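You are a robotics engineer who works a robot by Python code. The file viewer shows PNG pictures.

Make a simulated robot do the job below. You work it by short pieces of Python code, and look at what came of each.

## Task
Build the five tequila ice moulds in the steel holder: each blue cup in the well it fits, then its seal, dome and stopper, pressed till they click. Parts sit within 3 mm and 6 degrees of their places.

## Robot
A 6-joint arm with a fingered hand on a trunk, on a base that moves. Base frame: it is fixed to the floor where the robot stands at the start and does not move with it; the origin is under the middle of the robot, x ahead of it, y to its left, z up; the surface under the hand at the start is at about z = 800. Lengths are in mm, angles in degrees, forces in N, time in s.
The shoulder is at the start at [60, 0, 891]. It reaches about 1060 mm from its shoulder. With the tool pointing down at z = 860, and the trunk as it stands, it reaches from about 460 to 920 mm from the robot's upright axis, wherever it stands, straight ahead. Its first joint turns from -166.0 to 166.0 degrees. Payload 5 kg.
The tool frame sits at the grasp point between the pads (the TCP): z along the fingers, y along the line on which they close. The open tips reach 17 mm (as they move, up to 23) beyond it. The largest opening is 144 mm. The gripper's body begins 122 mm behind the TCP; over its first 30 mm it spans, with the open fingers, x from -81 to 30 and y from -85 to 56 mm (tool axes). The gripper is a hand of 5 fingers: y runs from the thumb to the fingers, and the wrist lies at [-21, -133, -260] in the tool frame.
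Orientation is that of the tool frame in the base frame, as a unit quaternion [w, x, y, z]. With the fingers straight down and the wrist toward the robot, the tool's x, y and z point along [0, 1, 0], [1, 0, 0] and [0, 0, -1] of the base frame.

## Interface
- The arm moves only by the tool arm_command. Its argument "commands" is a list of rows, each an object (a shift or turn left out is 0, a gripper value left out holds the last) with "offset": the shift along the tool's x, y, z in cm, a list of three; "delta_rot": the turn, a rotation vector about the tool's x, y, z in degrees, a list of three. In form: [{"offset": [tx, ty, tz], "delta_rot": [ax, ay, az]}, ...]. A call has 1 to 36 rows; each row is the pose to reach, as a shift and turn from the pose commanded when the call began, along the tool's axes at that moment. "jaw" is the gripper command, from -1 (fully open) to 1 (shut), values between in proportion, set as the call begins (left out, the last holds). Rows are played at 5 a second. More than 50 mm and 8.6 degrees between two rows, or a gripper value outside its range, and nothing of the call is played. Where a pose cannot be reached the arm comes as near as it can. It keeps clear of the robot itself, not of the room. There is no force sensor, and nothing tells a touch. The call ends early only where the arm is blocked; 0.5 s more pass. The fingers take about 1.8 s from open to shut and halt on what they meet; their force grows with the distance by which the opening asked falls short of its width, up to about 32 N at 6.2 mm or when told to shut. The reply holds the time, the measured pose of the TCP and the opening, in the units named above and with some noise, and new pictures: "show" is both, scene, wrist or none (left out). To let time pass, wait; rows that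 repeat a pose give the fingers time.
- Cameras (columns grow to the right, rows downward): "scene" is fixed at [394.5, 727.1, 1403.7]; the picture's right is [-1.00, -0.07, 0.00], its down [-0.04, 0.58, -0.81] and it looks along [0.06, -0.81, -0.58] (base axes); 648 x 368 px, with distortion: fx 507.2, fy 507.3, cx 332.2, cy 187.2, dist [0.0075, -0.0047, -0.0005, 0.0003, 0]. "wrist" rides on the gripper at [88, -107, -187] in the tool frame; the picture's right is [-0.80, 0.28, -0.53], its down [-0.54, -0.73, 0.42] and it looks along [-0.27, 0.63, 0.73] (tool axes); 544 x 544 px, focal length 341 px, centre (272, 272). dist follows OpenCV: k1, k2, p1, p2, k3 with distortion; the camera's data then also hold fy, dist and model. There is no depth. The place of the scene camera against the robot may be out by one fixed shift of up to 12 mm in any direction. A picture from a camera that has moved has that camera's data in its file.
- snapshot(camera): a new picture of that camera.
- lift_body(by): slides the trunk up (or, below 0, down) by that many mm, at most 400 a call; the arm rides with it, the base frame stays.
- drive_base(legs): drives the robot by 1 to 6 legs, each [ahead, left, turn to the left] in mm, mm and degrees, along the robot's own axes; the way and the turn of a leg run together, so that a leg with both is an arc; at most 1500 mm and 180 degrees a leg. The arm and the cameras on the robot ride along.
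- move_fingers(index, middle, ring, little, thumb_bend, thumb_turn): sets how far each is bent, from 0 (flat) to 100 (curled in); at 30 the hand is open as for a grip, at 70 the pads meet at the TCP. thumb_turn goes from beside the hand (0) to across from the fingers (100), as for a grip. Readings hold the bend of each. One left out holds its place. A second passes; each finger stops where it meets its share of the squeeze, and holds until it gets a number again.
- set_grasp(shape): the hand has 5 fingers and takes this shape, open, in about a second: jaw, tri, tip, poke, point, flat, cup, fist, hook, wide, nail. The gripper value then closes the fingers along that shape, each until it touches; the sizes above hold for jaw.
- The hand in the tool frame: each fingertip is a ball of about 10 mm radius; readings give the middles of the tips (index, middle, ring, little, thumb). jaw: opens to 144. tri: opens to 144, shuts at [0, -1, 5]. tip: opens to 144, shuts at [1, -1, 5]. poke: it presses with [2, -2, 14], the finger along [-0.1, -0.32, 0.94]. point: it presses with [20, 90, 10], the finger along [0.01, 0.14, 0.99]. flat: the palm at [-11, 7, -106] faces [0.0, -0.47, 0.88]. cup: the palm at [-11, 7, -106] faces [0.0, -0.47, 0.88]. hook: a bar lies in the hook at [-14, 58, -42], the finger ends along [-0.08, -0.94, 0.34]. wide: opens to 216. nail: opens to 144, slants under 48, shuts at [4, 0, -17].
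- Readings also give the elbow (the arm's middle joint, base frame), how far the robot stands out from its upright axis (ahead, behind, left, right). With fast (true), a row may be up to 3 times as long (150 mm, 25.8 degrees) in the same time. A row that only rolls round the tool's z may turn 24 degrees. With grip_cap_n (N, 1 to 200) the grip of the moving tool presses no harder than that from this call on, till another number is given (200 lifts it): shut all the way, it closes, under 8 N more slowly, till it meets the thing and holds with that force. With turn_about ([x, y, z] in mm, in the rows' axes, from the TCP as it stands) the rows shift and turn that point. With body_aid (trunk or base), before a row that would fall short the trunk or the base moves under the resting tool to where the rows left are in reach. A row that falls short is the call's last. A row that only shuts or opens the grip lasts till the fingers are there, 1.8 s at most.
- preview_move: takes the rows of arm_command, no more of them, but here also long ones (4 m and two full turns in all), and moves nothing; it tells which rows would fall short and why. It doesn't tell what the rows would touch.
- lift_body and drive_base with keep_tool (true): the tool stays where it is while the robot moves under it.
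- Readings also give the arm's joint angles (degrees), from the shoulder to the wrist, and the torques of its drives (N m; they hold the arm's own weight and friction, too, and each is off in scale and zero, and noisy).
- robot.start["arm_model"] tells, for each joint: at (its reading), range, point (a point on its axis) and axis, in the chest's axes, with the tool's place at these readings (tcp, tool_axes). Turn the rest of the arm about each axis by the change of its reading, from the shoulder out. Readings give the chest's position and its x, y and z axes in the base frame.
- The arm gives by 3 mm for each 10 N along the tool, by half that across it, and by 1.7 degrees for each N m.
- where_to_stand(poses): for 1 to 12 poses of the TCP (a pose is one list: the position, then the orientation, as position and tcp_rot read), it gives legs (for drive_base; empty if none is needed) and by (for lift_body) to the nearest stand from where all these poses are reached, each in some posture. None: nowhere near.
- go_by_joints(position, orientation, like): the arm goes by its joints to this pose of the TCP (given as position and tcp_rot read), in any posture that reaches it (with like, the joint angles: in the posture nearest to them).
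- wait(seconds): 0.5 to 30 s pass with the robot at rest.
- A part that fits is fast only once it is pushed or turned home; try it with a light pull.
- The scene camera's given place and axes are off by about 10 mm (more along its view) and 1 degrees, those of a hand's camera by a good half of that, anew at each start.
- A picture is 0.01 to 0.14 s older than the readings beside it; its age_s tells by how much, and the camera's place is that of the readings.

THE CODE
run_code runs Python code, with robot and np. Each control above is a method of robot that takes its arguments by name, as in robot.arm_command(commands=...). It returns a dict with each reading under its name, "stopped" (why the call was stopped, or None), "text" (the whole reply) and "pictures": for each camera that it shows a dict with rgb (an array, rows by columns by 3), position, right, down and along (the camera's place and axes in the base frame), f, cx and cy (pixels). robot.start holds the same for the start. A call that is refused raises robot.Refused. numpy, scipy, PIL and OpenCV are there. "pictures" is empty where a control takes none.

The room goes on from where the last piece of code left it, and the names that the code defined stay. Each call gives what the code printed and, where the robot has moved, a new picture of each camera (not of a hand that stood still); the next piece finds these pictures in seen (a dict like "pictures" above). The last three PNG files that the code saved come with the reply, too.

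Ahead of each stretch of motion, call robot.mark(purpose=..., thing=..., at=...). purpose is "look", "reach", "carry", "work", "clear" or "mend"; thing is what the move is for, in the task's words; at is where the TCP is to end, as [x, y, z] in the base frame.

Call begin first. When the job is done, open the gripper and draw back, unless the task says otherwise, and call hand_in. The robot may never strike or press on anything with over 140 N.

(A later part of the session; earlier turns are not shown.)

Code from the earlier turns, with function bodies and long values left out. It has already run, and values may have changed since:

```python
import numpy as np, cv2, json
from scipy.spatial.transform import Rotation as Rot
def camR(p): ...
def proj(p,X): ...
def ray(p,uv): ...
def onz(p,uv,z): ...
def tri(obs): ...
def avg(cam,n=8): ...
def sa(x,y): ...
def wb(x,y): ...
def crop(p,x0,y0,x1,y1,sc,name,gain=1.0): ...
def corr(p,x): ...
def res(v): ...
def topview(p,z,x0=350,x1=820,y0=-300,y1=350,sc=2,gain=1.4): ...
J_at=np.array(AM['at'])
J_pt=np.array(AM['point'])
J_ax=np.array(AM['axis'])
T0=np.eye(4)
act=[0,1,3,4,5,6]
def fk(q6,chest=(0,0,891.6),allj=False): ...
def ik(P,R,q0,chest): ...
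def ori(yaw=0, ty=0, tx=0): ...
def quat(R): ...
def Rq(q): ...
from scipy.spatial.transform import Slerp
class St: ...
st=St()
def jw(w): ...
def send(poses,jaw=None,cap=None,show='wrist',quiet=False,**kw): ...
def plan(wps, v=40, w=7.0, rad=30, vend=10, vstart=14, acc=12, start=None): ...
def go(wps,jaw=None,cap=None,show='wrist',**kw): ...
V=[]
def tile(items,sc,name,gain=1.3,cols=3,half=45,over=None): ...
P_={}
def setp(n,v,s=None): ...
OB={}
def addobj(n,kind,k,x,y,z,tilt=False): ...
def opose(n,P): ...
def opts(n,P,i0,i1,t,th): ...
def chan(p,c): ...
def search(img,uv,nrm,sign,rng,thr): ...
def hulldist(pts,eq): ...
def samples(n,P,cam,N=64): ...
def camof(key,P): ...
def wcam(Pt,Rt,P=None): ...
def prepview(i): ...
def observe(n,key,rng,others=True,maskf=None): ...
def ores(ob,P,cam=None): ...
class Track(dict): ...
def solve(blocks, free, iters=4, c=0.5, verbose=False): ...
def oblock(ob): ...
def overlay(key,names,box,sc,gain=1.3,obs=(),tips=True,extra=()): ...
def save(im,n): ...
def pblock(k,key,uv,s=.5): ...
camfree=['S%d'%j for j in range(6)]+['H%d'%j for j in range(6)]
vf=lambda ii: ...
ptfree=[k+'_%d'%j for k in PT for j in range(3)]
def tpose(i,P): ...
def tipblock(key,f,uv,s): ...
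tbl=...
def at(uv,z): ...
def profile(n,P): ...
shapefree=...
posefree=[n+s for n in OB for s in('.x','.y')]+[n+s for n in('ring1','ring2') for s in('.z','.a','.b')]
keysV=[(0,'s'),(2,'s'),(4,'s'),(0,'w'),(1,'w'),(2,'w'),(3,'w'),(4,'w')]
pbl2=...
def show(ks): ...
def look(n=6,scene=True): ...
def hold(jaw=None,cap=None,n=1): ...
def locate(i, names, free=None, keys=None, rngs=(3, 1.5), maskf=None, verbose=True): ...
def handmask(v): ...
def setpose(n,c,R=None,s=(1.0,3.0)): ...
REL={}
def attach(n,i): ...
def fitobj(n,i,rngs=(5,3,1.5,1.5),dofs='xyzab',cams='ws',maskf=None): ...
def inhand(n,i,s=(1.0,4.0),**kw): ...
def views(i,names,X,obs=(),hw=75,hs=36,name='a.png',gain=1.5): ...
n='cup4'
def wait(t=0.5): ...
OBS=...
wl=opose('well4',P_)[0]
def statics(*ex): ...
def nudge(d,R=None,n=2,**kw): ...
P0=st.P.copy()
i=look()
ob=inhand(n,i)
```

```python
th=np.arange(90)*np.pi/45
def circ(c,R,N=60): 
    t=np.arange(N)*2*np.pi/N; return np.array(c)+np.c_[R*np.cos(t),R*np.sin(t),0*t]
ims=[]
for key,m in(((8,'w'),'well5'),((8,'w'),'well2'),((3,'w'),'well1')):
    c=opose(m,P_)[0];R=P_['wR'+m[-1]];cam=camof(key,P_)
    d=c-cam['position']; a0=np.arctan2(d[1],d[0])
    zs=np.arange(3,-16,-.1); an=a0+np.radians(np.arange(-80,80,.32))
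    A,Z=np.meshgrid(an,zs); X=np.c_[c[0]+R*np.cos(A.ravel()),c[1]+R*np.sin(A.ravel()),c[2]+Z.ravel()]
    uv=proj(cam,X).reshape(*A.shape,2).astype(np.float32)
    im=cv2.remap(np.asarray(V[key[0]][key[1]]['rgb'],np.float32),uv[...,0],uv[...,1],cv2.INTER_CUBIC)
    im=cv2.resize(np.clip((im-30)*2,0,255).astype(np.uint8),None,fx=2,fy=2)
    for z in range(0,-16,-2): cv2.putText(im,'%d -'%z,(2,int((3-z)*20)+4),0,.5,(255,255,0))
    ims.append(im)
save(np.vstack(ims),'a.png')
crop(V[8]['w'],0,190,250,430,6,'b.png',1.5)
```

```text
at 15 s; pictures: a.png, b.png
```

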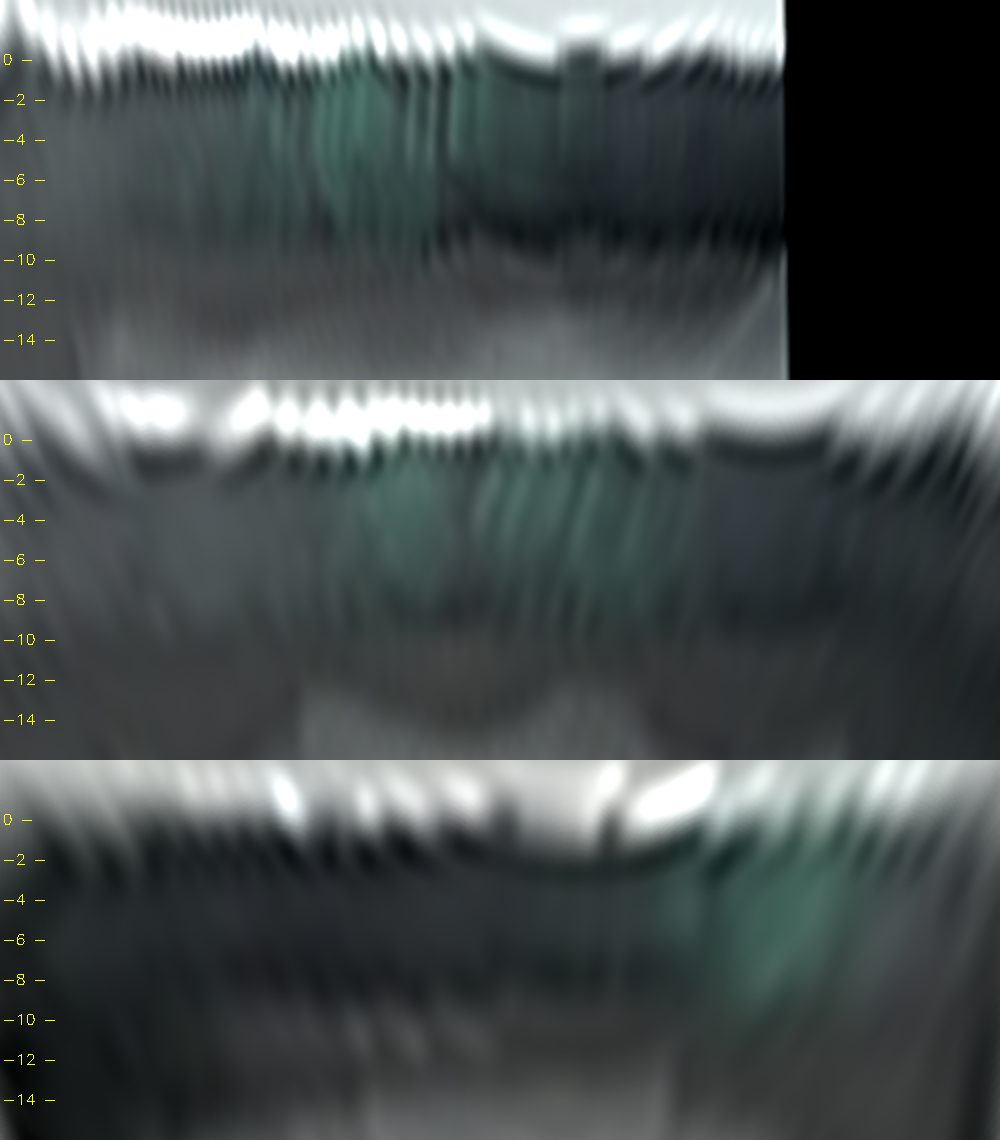

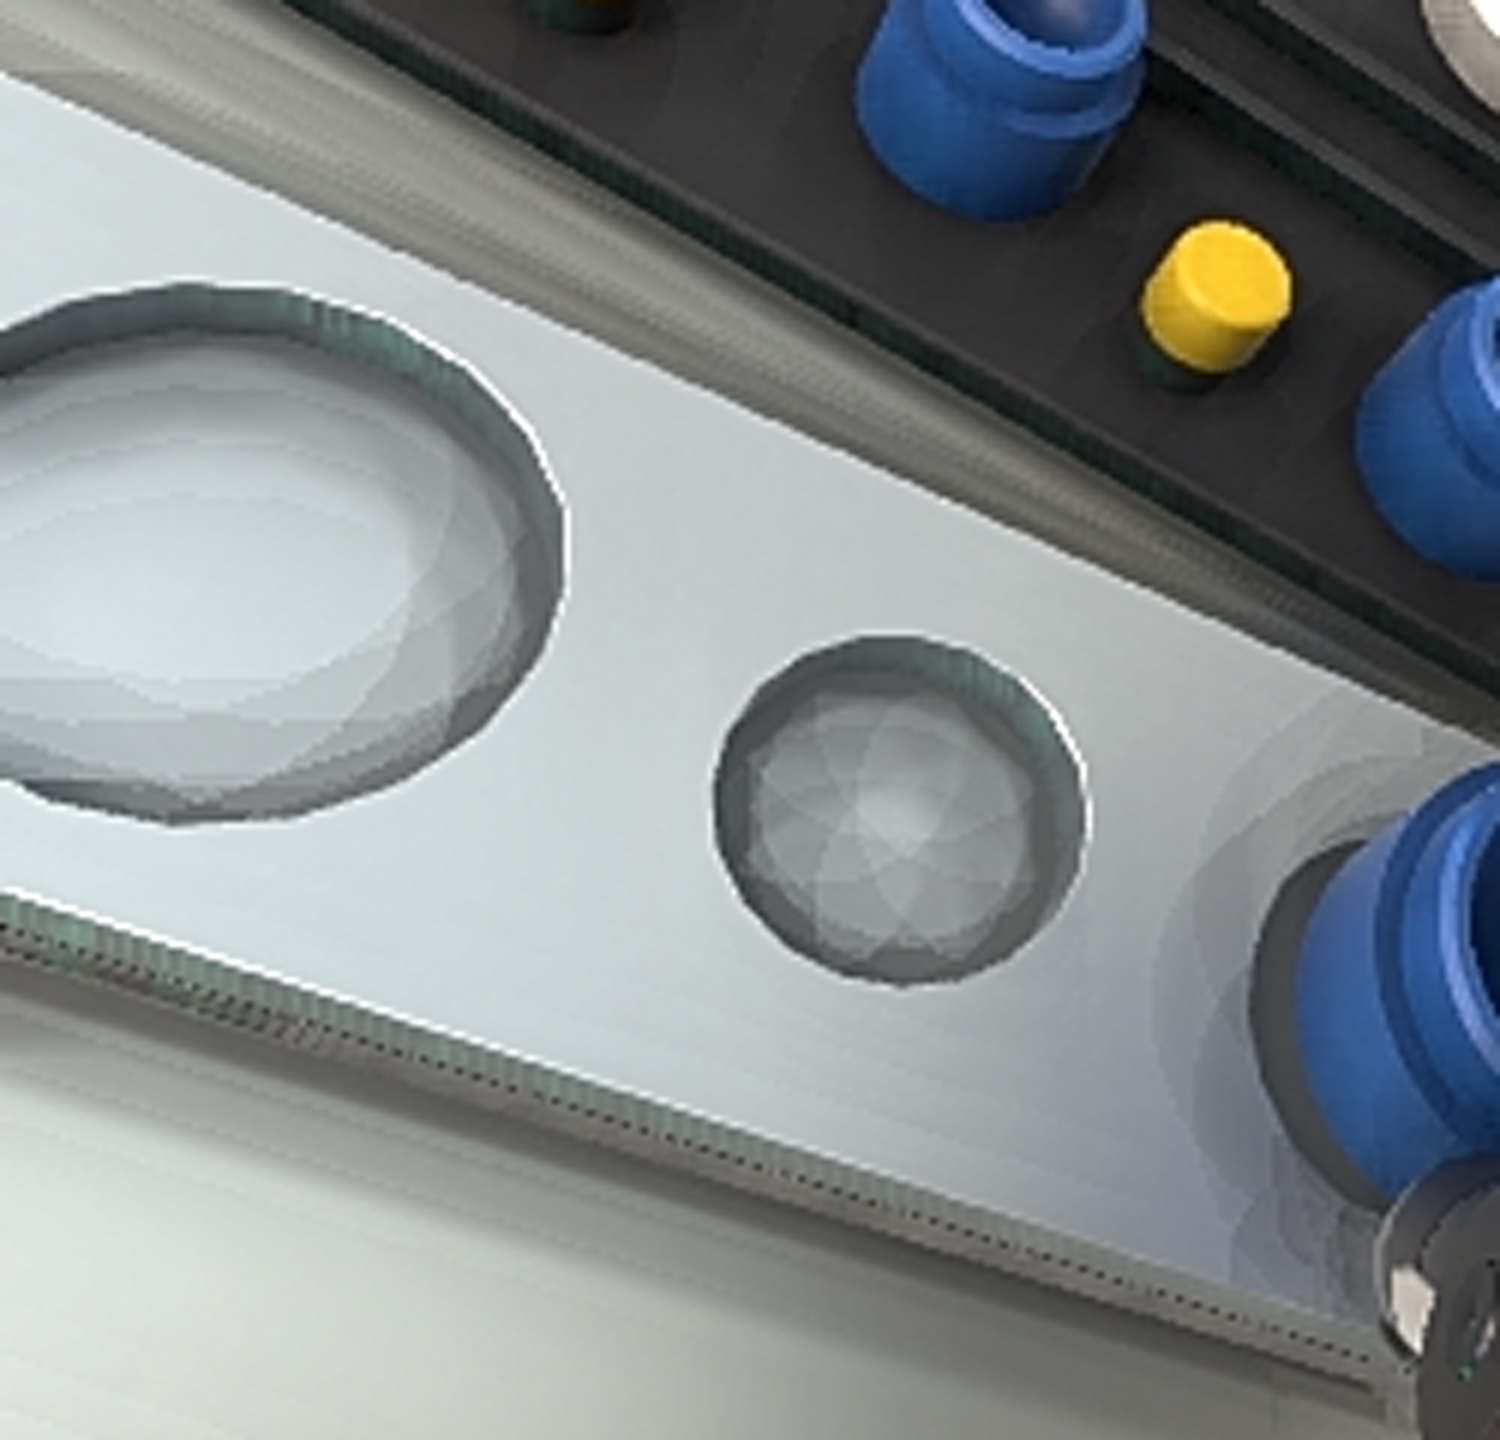

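```python
_obs0=observe
def observe(n,key,rng,others=True,maskf=None):
    o=_obs0(n,key,rng,others,maskf)
    if o and OB[n].get('inwell'):
        L=o[2]; X=opts(n,P_,L[:,0].astype(int),L[:,1].astype(int),L[:,2],L[:,3])
        k=X[:,2]>P_['zhold']+1.0
        if 'zmax' in OB[n]: k&=X[:,2]<OB[n]['zmax']
        o=(n,key,L[k]) if k.sum()>=8 else None
    return o
OB[n]['inwell']=True; OB['well4']['hide']=True
REL[n]=(np.array([0.1,-1.35,25.1]),REL[n][1]*0+st.R.T)
robot.mark(purpose='work',thing='blue cup',at=list(st.P-[0,0,2]))
P0=st.P.copy()
send([(P0+[0,0,-z],st.R) for z in (1.5,3,4.5)],cap=25,jaw=1)
i=look(); locate(i,statics(n)); ob=inhand(n,i,rngs=(3,1.5,1.5)); print('to well',wl-opose(n,P_)[0])
views(i,[n,'well4','well2'],wl+[0,0,15],ob)
```

```text
t 16.0 cmd [ 444.9  -146.78  830.14] meas-cmd [ 0.4  -1.32  7.26] rot [0.08 0.47 0.  ] w 45.1 stop None 
   tips [-0.7, 31.6, 4.5] [0.4, -34.8, 3.9] q [27.3, -7.9, 0.0, 125.2, 24.3, 36.6, -60.7] tq [-2.37, -6.17, 0.64, -11.38, 0.16, -0.68, -0.57] chest 891.1
view 11 tcp [ 443.72 -149.43  837.71] -cmd [-1.18 -2.65  7.56] rot [ 0.22  0.48 -0.07] ['cup5', 'cup3', 'cup1', 'cup2', 'dome4', 'dome3', 'dome1', 'ring2', 'ring4', 'ring5', 'stop3', 'stop4', 'well5', 'well2'] med 0.13
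cup4 at [ 443.24 -149.03  812.09] tilt [0.16 0.35] sd [0.27 0.26 0.26 0.4  0.35] [('w', 85, 0.12), ('s', 76, 0.34)]
   rel [ 0.3  -1.38 25.58] change [ 0.2  -0.03  0.48]
to well [0.12 0.18 4.63]
at 16 s; pictures: scene, wrist, a.png
```

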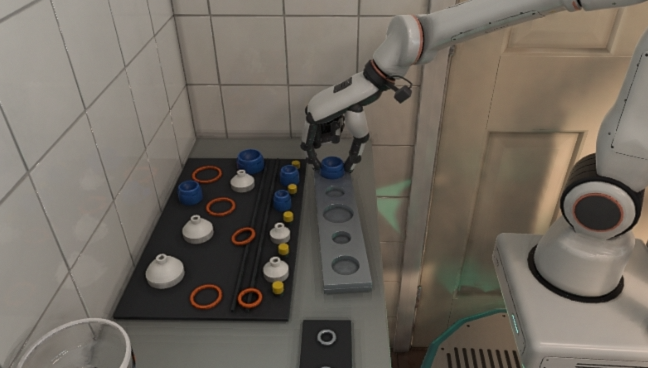

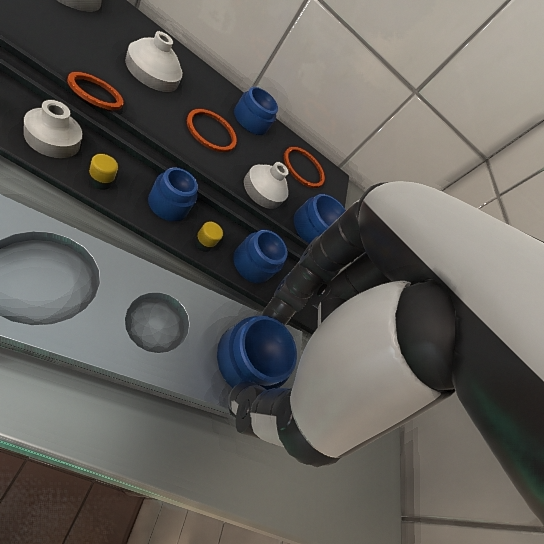

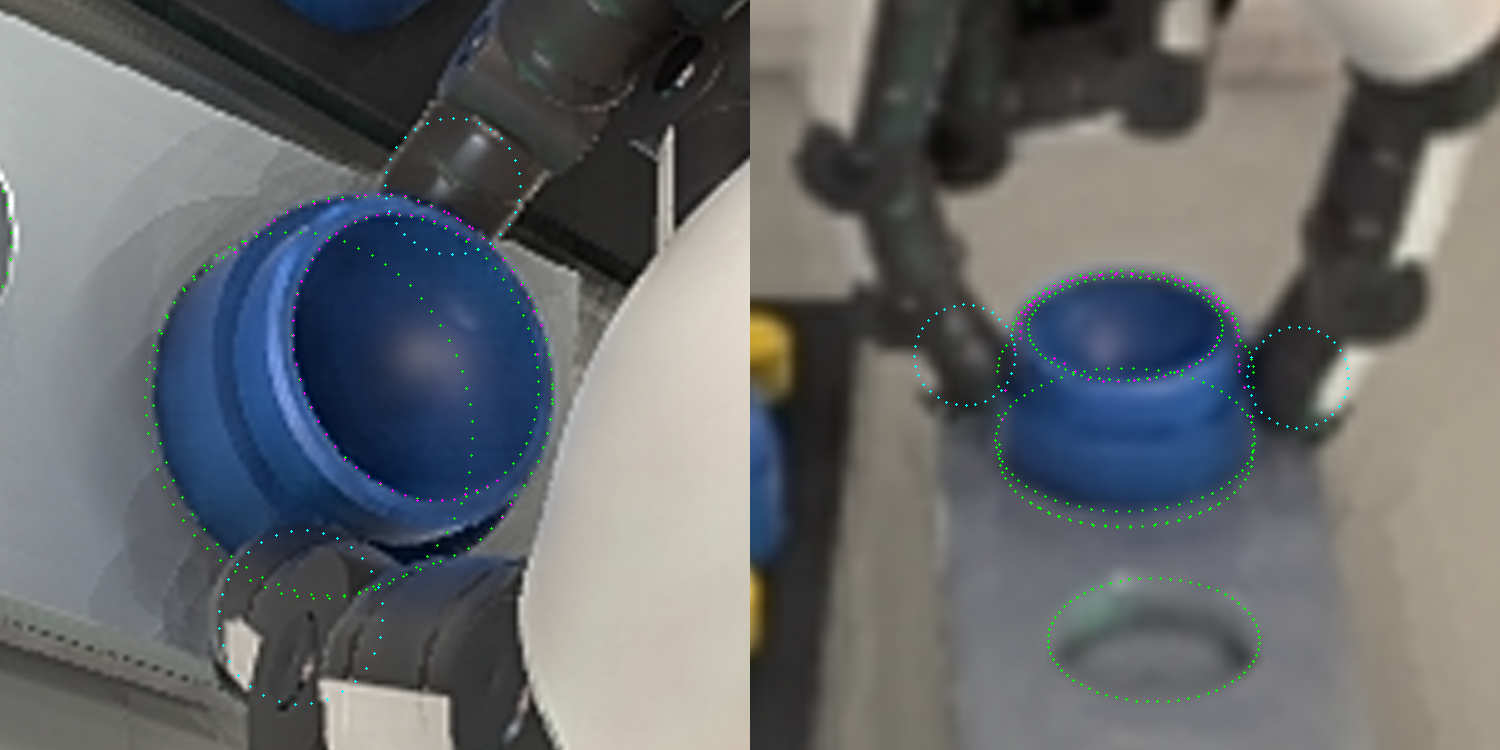

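```python
scam=camof((4,'s'),P_)
A=onz(scam,[(110+1068/5-.4,60+1130/5-.4)],P_['zhold'])[0];B=onz(scam,[(110+1307/5-.4,60+1113/5-.4)],P_['zhold'])[0];C=onz(scam,[(110+1015/5-.4,60+512/5-.4)],P_['zhold'])[0];D=onz(scam,[(110+1192/5-.4,60+505/5-.4)],P_['zhold'])[0]
print(A,B,C,D)
def unwrap(key,A,B,z0=4,z1=-24,W=1000,g=2.0,off=30):
    cam=camof(key,P_); zs=np.arange(z0,z1,-.1); t=np.linspace(0,1,W); T,Z=np.meshgrid(t,zs)
    X=A+np.outer(T.ravel(),B-A)+np.outer(Z.ravel(),[0,0,1])
    uv=proj(cam,X).reshape(*T.shape,2).astype(np.float32)
    im=cv2.remap(np.asarray(V[key[0]][key[1]]['rgb'],np.float32),uv[...,0],uv[...,1],cv2.INTER_CUBIC)
    im=np.clip((im-off)*g,0,255).astype(np.uint8)
    for z in range(0,z1,-2): cv2.putText(im,'%d -'%z,(2,int((z0-z)*10)+4),0,.5,(255,255,0))
    return im
save(np.vstack([unwrap((4,'s'),A,B),unwrap((3,'w'),A,B),unwrap((2,'w'),A,B),unwrap((8,'w'),B+(D-B)*.5,D)]),'a.png')
w=avg('wrist',30); s=avg('scene',30)
crop(w,0,225,110,335,12,'b.png',2.0)
crop(s,300,135,370,230,14,'c.png',1.8)
```

```text
[435.53 173.58 816.73] [360.7  161.39 816.73] [ 486.8  -184.51  816.73] [ 411.1  -195.07  816.73]
at 16 s; pictures: a.png, b.png, c.png
```

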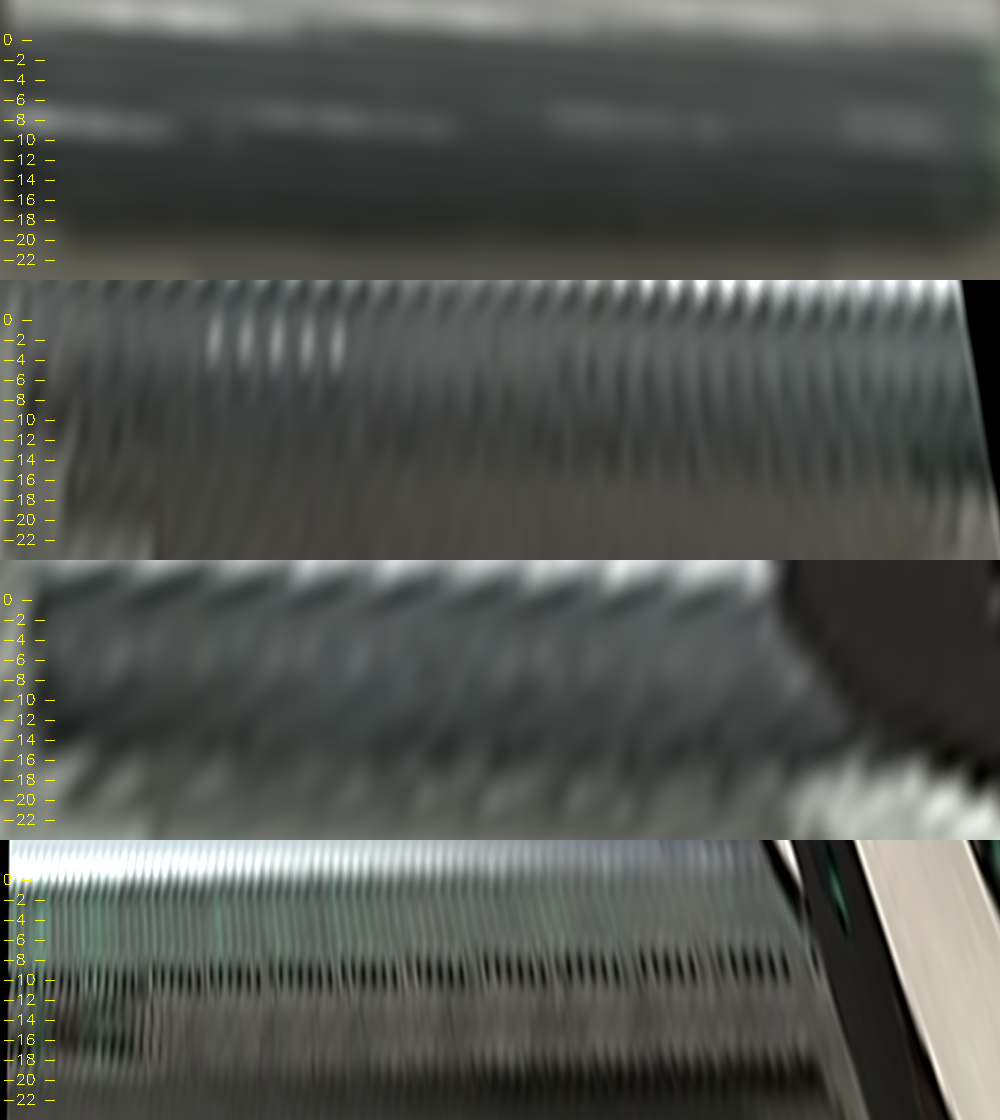

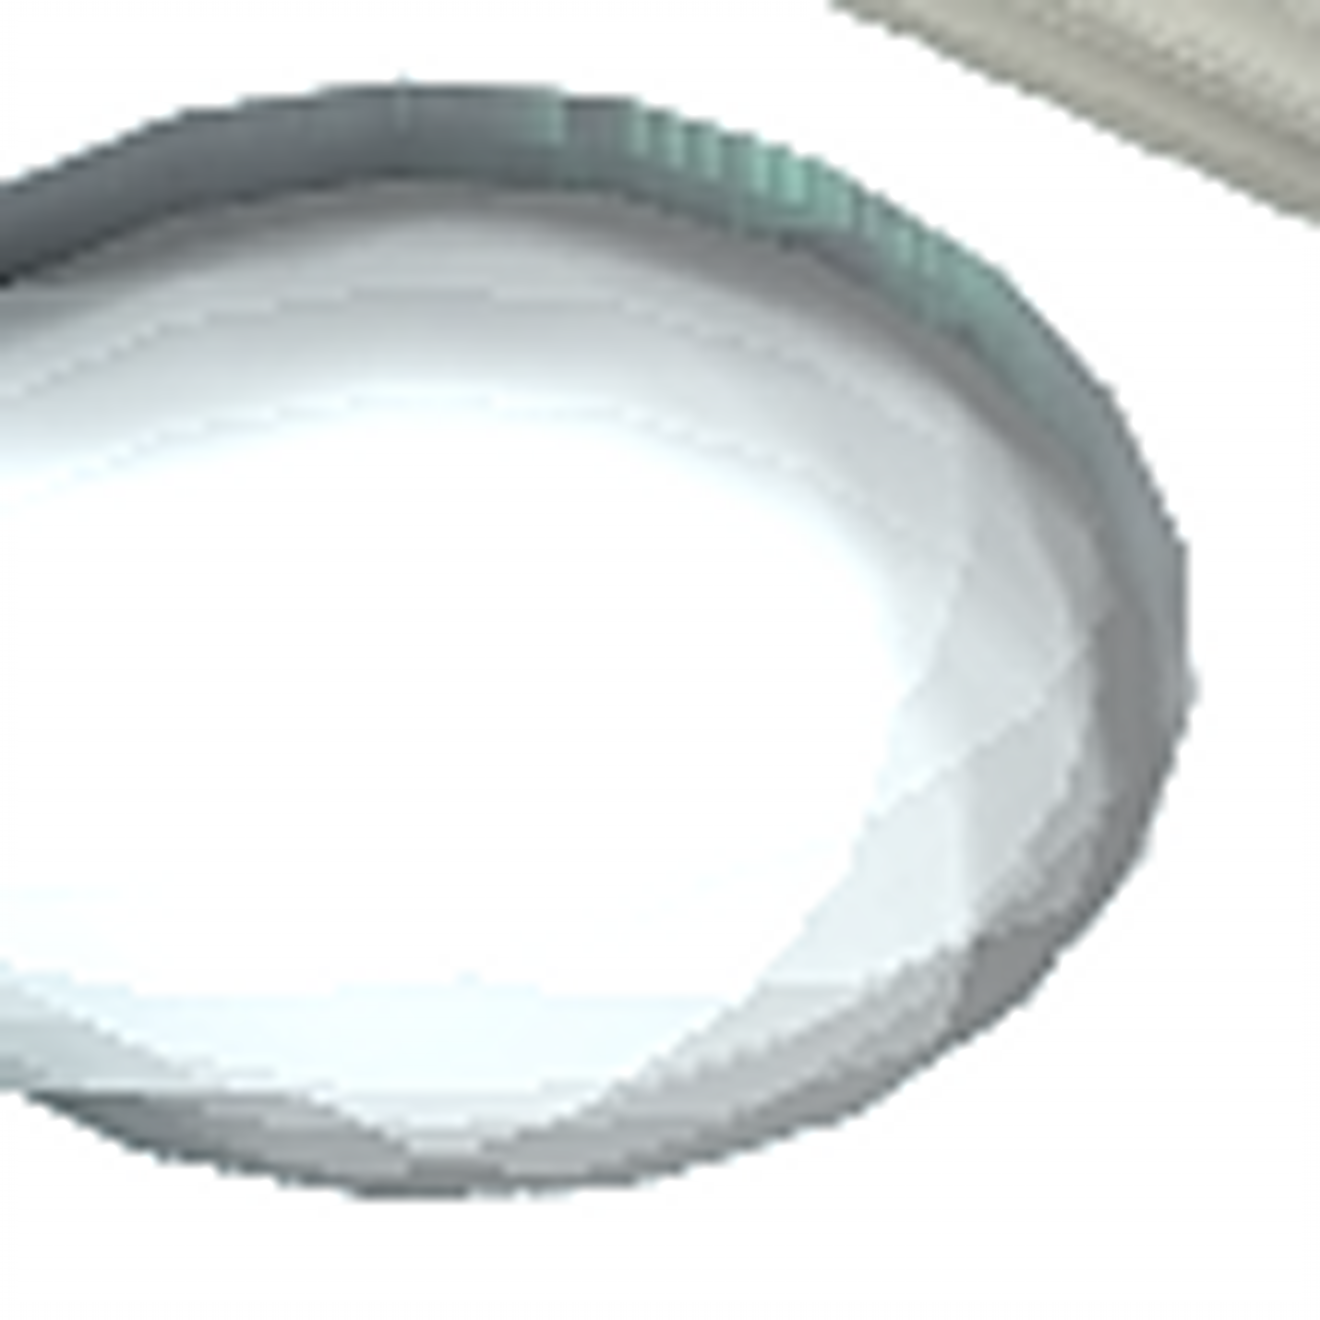

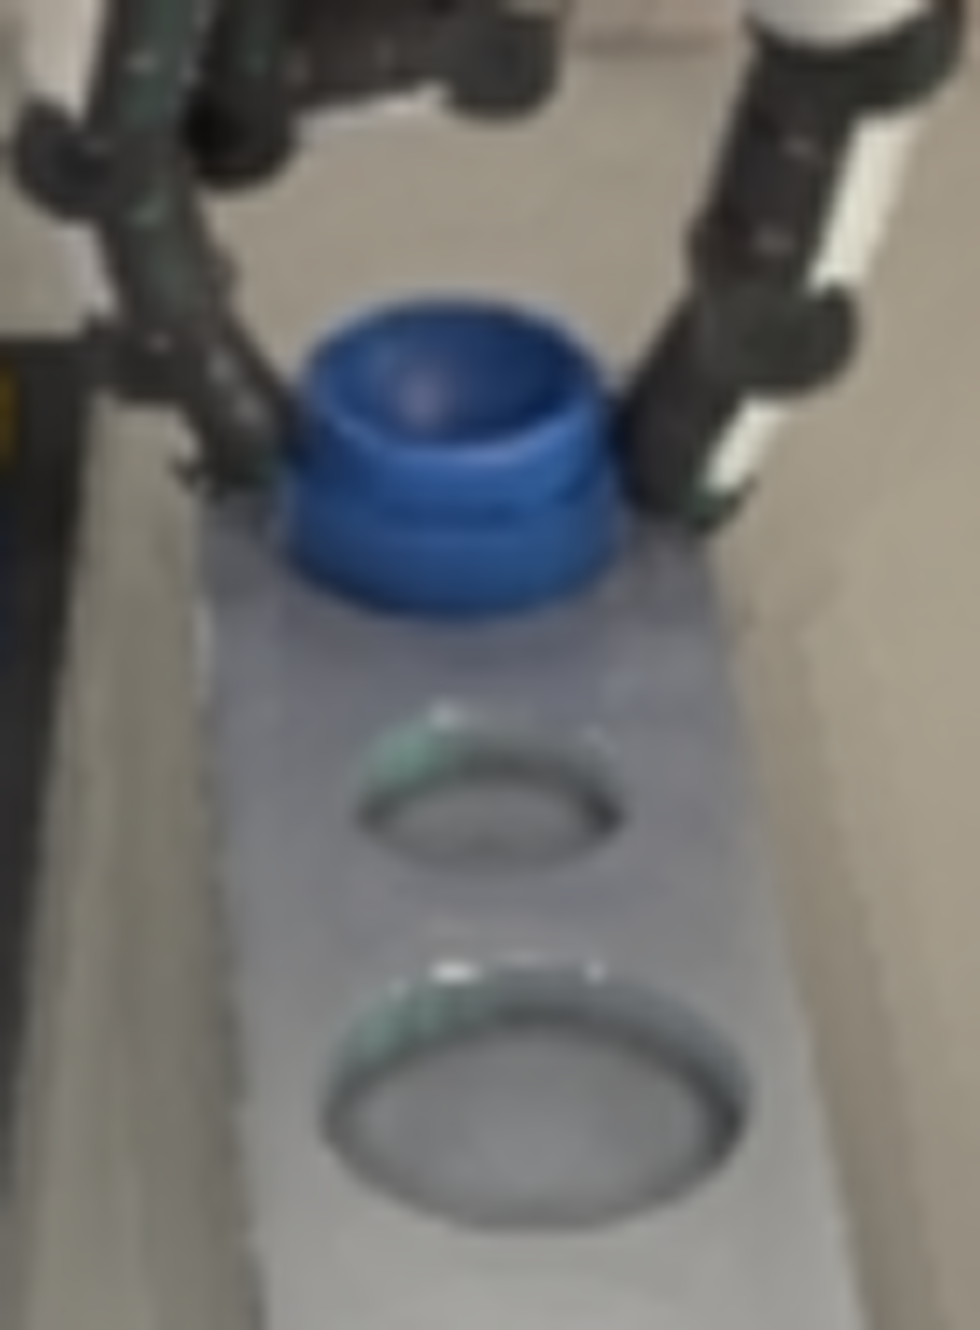

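```python
def ony(p,uv,y):
    d=ray(p,uv); t=(y-p['position'][1])/d[:,1]; return p['position']+d*t[:,None]
def sideview(key,y,x0,x1,z0,z1,sc=12,g=2.0,img=None):
    cam=camof(key,P_); X,Z=np.meshgrid(np.arange(x1,x0,-1/sc),np.arange(z1,z0,-1/sc))
    uv=proj(cam,np.c_[X.ravel(),np.full(X.size,y),Z.ravel()]).reshape(*X.shape,2).astype(np.float32)
    im=cv2.remap(np.asarray((img or V[key[0]][key[1]])['rgb'],np.float32),uv[...,0],uv[...,1],cv2.INTER_CUBIC)
    im=np.clip(im*g,0,255).astype(np.uint8)
    for z in range(int(z0/5+1)*5,int(z1),5):
        cv2.putText(im,'%d'%z,(2,int((z1-z)*sc)+4),0,.45,(255,255,0))
        for x in range(int(x0/5+1)*5,int(x1),5): cv2.circle(im,(int((x1-x)*sc),int((z1-z)*sc)),1,(0,255,0),-1)
    for x in range(int(x0/10+1)*10,int(x1),10): cv2.putText(im,'%d'%x,(int((x1-x)*sc)-12,12),0,.45,(255,255,0))
    return im
save(np.vstack([sideview((11,'s'),-149.4,385,500,805,860,img=s),sideview((8,'s'),-151.6,385,500,815,870)]),'a.png')
crop(w,200,290,320,440,10,'b.png',2.2)
crop(V[2]['w'],180,450,260,530,10,'c.png',1.6)
for L in st.log[-6:]: print(L['r']['bend'],L['r']['fingertips'],L['r']['width'])
```

```text
[50.0, 93.0, 95.0, 96.0, 52.0, 100.0] [[-0.6, 46.1, 4.8], [-13.0, -4.5, -66.3], [-35.0, -9.5, -78.2], [-51.2, -11.2, -88.1], [1.1, -47.2, 4.0]] 70.7
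[58.0, 97.0, 99.0, 100.0, 57.0, 100.0] [[-0.7, 31.6, 4.5], [-12.0, -5.8, -76.1], [-34.9, -9.6, -86.0], [-52.0, -9.8, -94.3], [0.4, -34.8, 3.9]] 46.5
[58.0, 100.0, 100.0, 100.0, 57.0, 100.0] [[-0.7, 31.6, 4.5], [-12.0, -3.7, -83.1], [-35.5, -5.8, -93.3], [-51.6, -8.0, -99.9], [0.4, -34.8, 3.9]] 46.9
[58.0, 100.0, 100.0, 100.0, 57.0, 100.0] [[-0.7, 31.6, 4.5], [-12.0, -3.7, -83.1], [-35.5, -5.8, -93.3], [-51.6, -8.0, -99.9], [0.4, -34.8, 3.9]] 46.9
[58.0, 100.0, 100.0, 100.0, 57.0, 100.0] [[-0.7, 31.6, 4.5], [-12.0, -3.7, -83.1], [-35.5, -5.8, -93.3], [-51.6, -8.0, -99.9], [0.4, -34.8, 3.9]] 46.9
[58.0, 100.0, 100.0, 100.0, 57.0, 100.0] [[-0.7, 31.6, 4.5], [-12.0, -3.7, -83.1], [-36.8, -5.9, -92.8], [-53.1, -7.5, -99.8], [0.4, -34.8, 3.9]] 45.1
at 16 s; pictures: a.png, b.png, c.png
```

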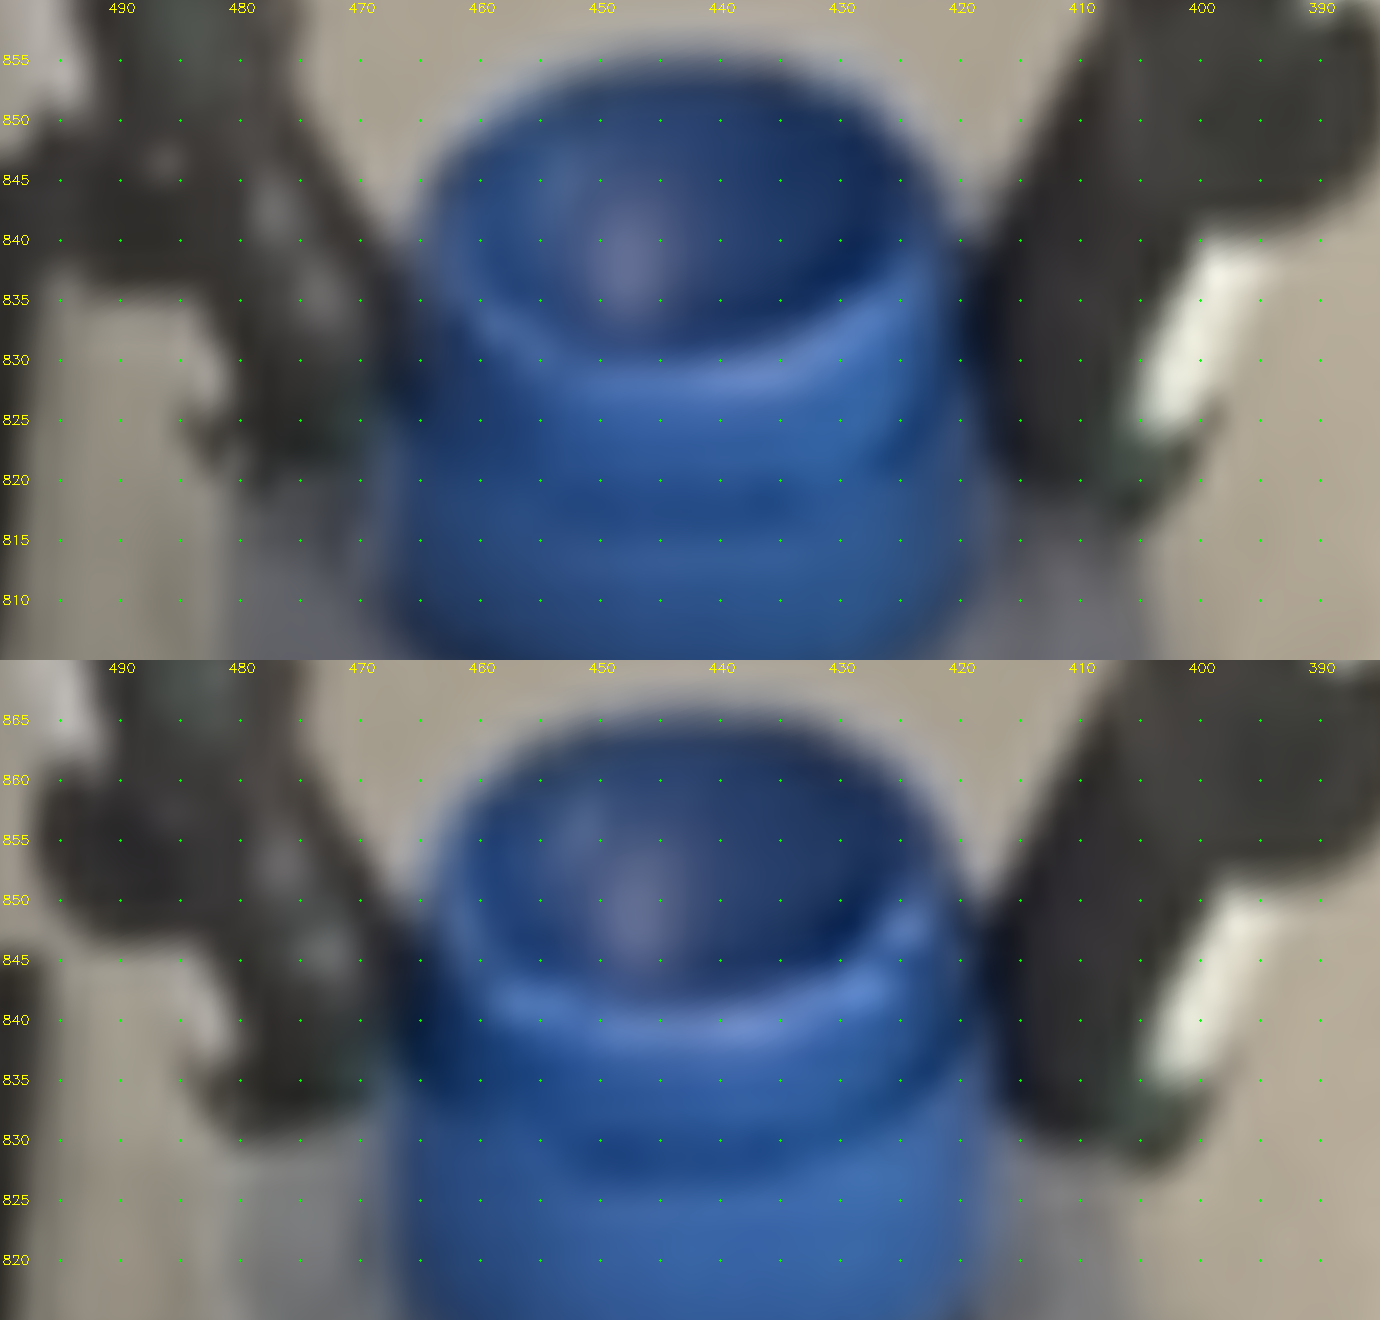

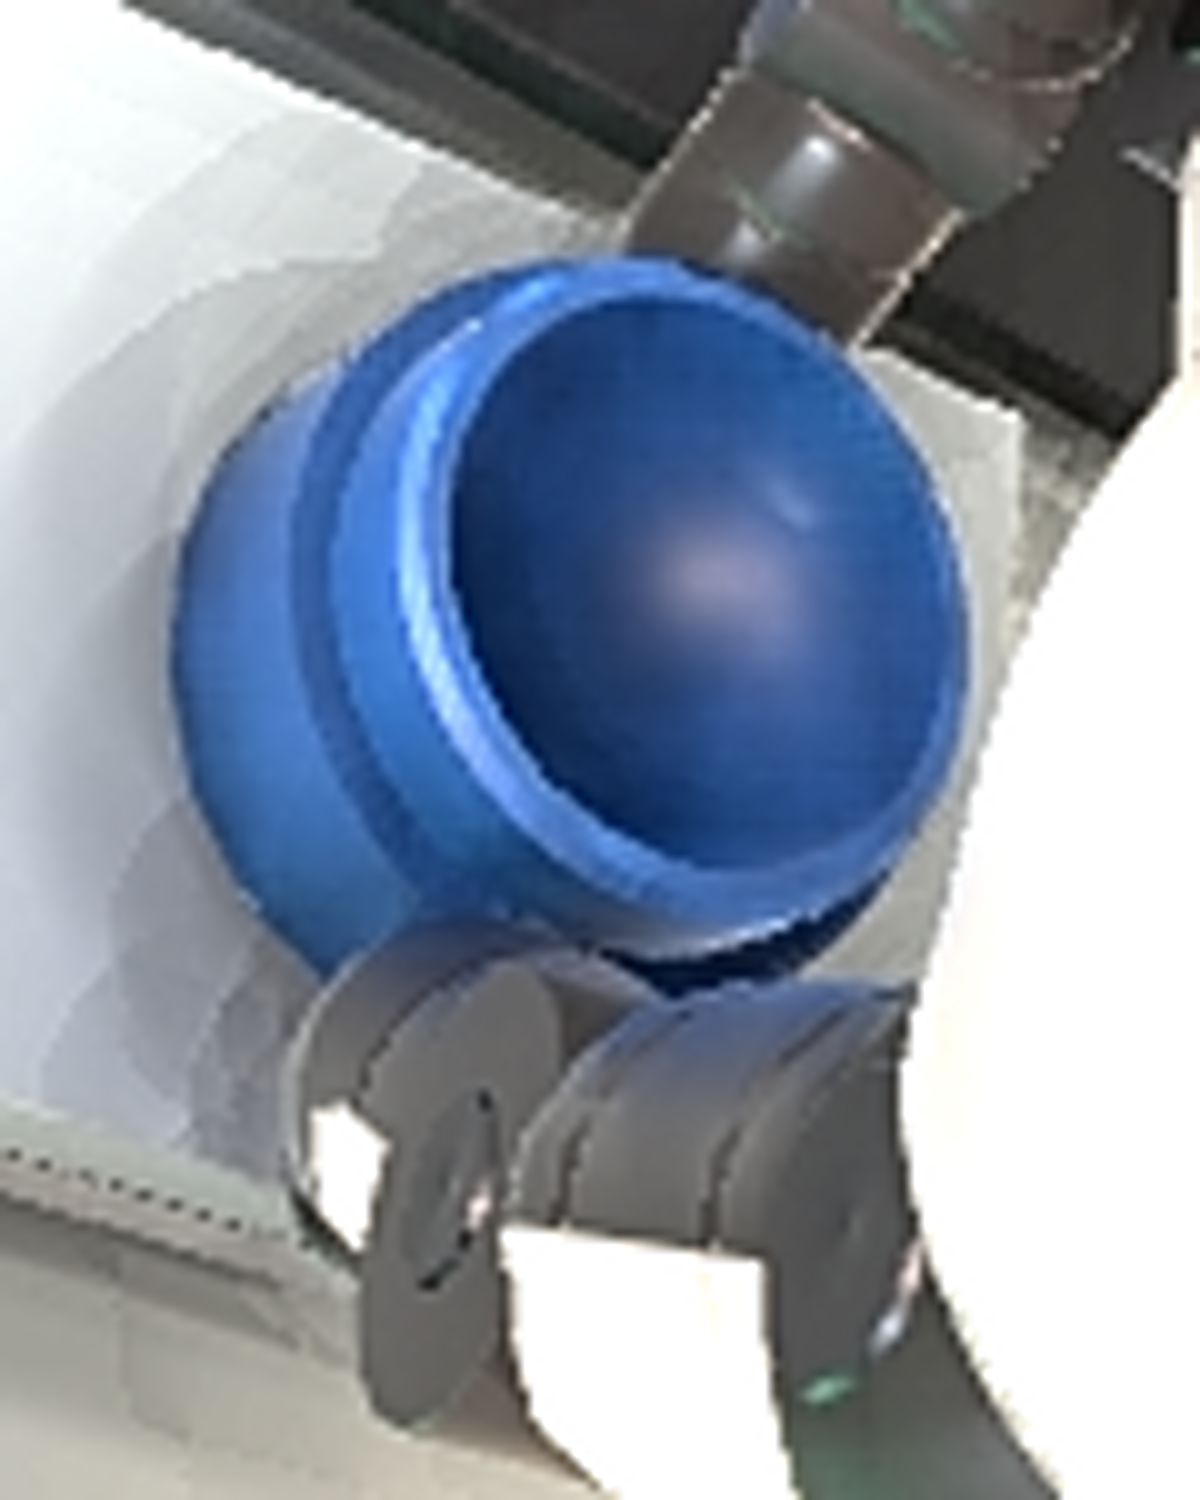

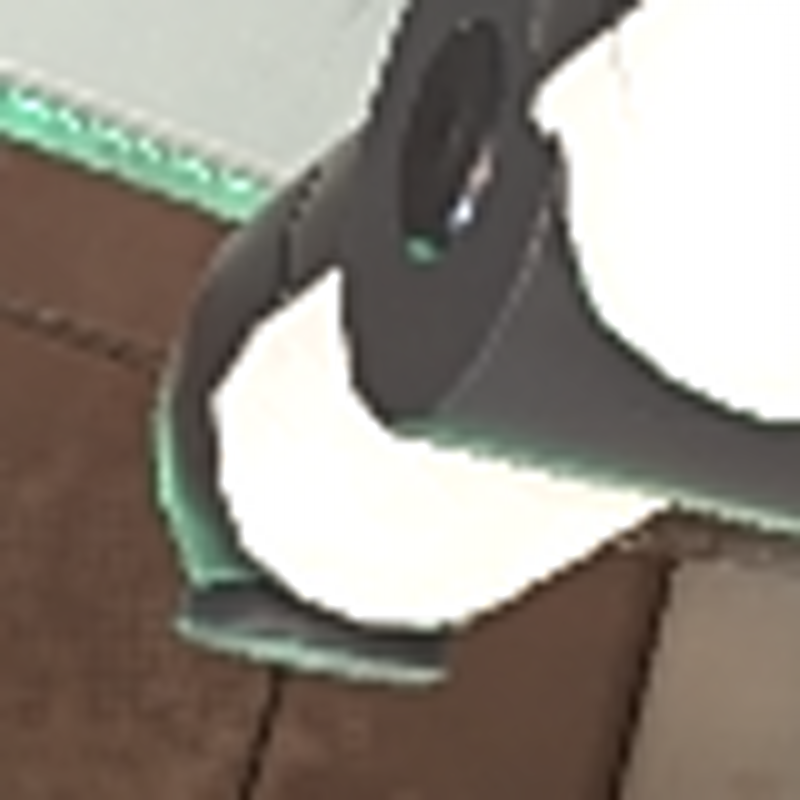

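```python
def jac(q6,chest):
    T=np.eye(4); pts=[];axs=[]
    for q,i in zip(q6,act):
        a=J_ax[i]/np.linalg.norm(J_ax[i])
        pts.append(T[:3,:3]@J_pt[i]+T[:3,3]+chest); axs.append(T[:3,:3]@a)
        R=Rot.from_rotvec(a*np.radians(q-J_at[i])).as_matrix()
        M=np.eye(4);M[:3,:3]=R;M[:3,3]=J_pt[i]-R@J_pt[i];T=T@M
    T=T@T0; X=T[:3,3]+chest
    return np.array([np.r_[np.cross(a,(X-p)/1000),a] for a,p in zip(axs,pts)]),X
r=V[11]['r']; J,X=jac(np.array(r['joint angles'])[act],np.array(r['chest position'])); print(J,X)
free_=np.mean([np.array(V[j]['r']['joint torques'])[act] for j in (7,8,9)],0)
for j in (10,11):
    dt=np.array(V[j]['r']['joint torques'])[act]-free_
    print(dt,'ratio to Fz',-dt/J[:,2])
    W=1/np.array([.5,.6,.5,.08,.06,.07])
    sol=np.linalg.lstsq(J[:,[2,3,4]]*W[:,None],-dt*W,rcond=None)[0]; print('Fz,Mx,My',sol)
    print('full',np.linalg.solve(J,-dt))
```

```text
[[-0.15 -0.47 -0.    0.    0.   -1.  ]
 [-0.05  0.02 -0.49  0.46  0.89  0.  ]
 [-0.36  0.19 -0.5   0.46  0.89  0.  ]
 [ 0.11  0.14  0.08  0.79 -0.41 -0.46]
 [-0.11  0.24 -0.04  0.9   0.42  0.09]
 [ 0.02  0.05  0.01  0.63  0.   -0.78]] [ 443.98 -149.59  838.33]
[-0.27  4.74  3.3  -0.56  0.03 -0.23] ratio to Fz [-566.62    9.7     6.62    7.42    0.75   17.14]
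Fz,Mx,My [8.87 0.13 0.5 ]
full [-4.08  1.45  9.06 -0.26 -0.47 -0.35]
[ 0.06  8.77  7.09 -0.97 -0.03 -0.38] ratio to Fz [134.57  17.94  14.23  12.85  -0.75  28.15]
Fz,Mx,My [18.4   0.19  1.4 ]
full [-4.56  2.56 18.56 -0.47  0.27 -0.48]
at 16 s; pictures: none, as the robot has not moved
```

```python
P0=st.P.copy()
send([(P0+[0,0,-z],st.R) for z in (1.5,3,4.5)])
i=look(); locate(i,statics(n)); ob=inhand(n,i,rngs=(3,1.5,1.5)); print('to well',wl-opose(n,P_)[0])
views(i,[n,'well4','well2'],wl+[0,0,15],ob)
save(sideview((i,'s'),-149.4,385,500,805,860),'b.png')
```

```text
t 16.8 cmd [ 444.9  -146.78  825.64] meas-cmd [ 0.2  -1.72 11.36] rot [ 0.    0.88 -0.08] w 45.2 stop None 
   tips [-0.7, 31.6, 4.5] [1.2, -32.3, 3.9] q [27.2, -7.7, 0.0, 124.9, 23.4, 36.8, -60.0] tq [-1.27, -1.95, 0.57, -6.73, -0.53, -0.62, -0.63] chest 891.1
view 12 tcp [ 443.59 -149.78  837.39] -cmd [-1.32 -3.   11.75] rot [ 0.15  0.86 -0.11] ['cup5', 'cup3', 'cup1', 'cup2', 'dome4', 'dome3', 'dome1', 'ring2', 'ring4', 'ring5', 'stop3', 'stop4', 'well5', 'well2'] med 0.13
cup4 at [ 443.11 -149.26  811.85] tilt [0.15 0.83] sd [0.26 0.26 0.26 0.41 0.36] [('w', 83, 0.15), ('s', 75, 0.28)]
   rel [ 0.45 -1.21 25.51] change [ 0.15  0.17 -0.07]
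to well [0.25 0.41 4.87]
at 17 s; pictures: scene, wrist, a.png, b.png
```

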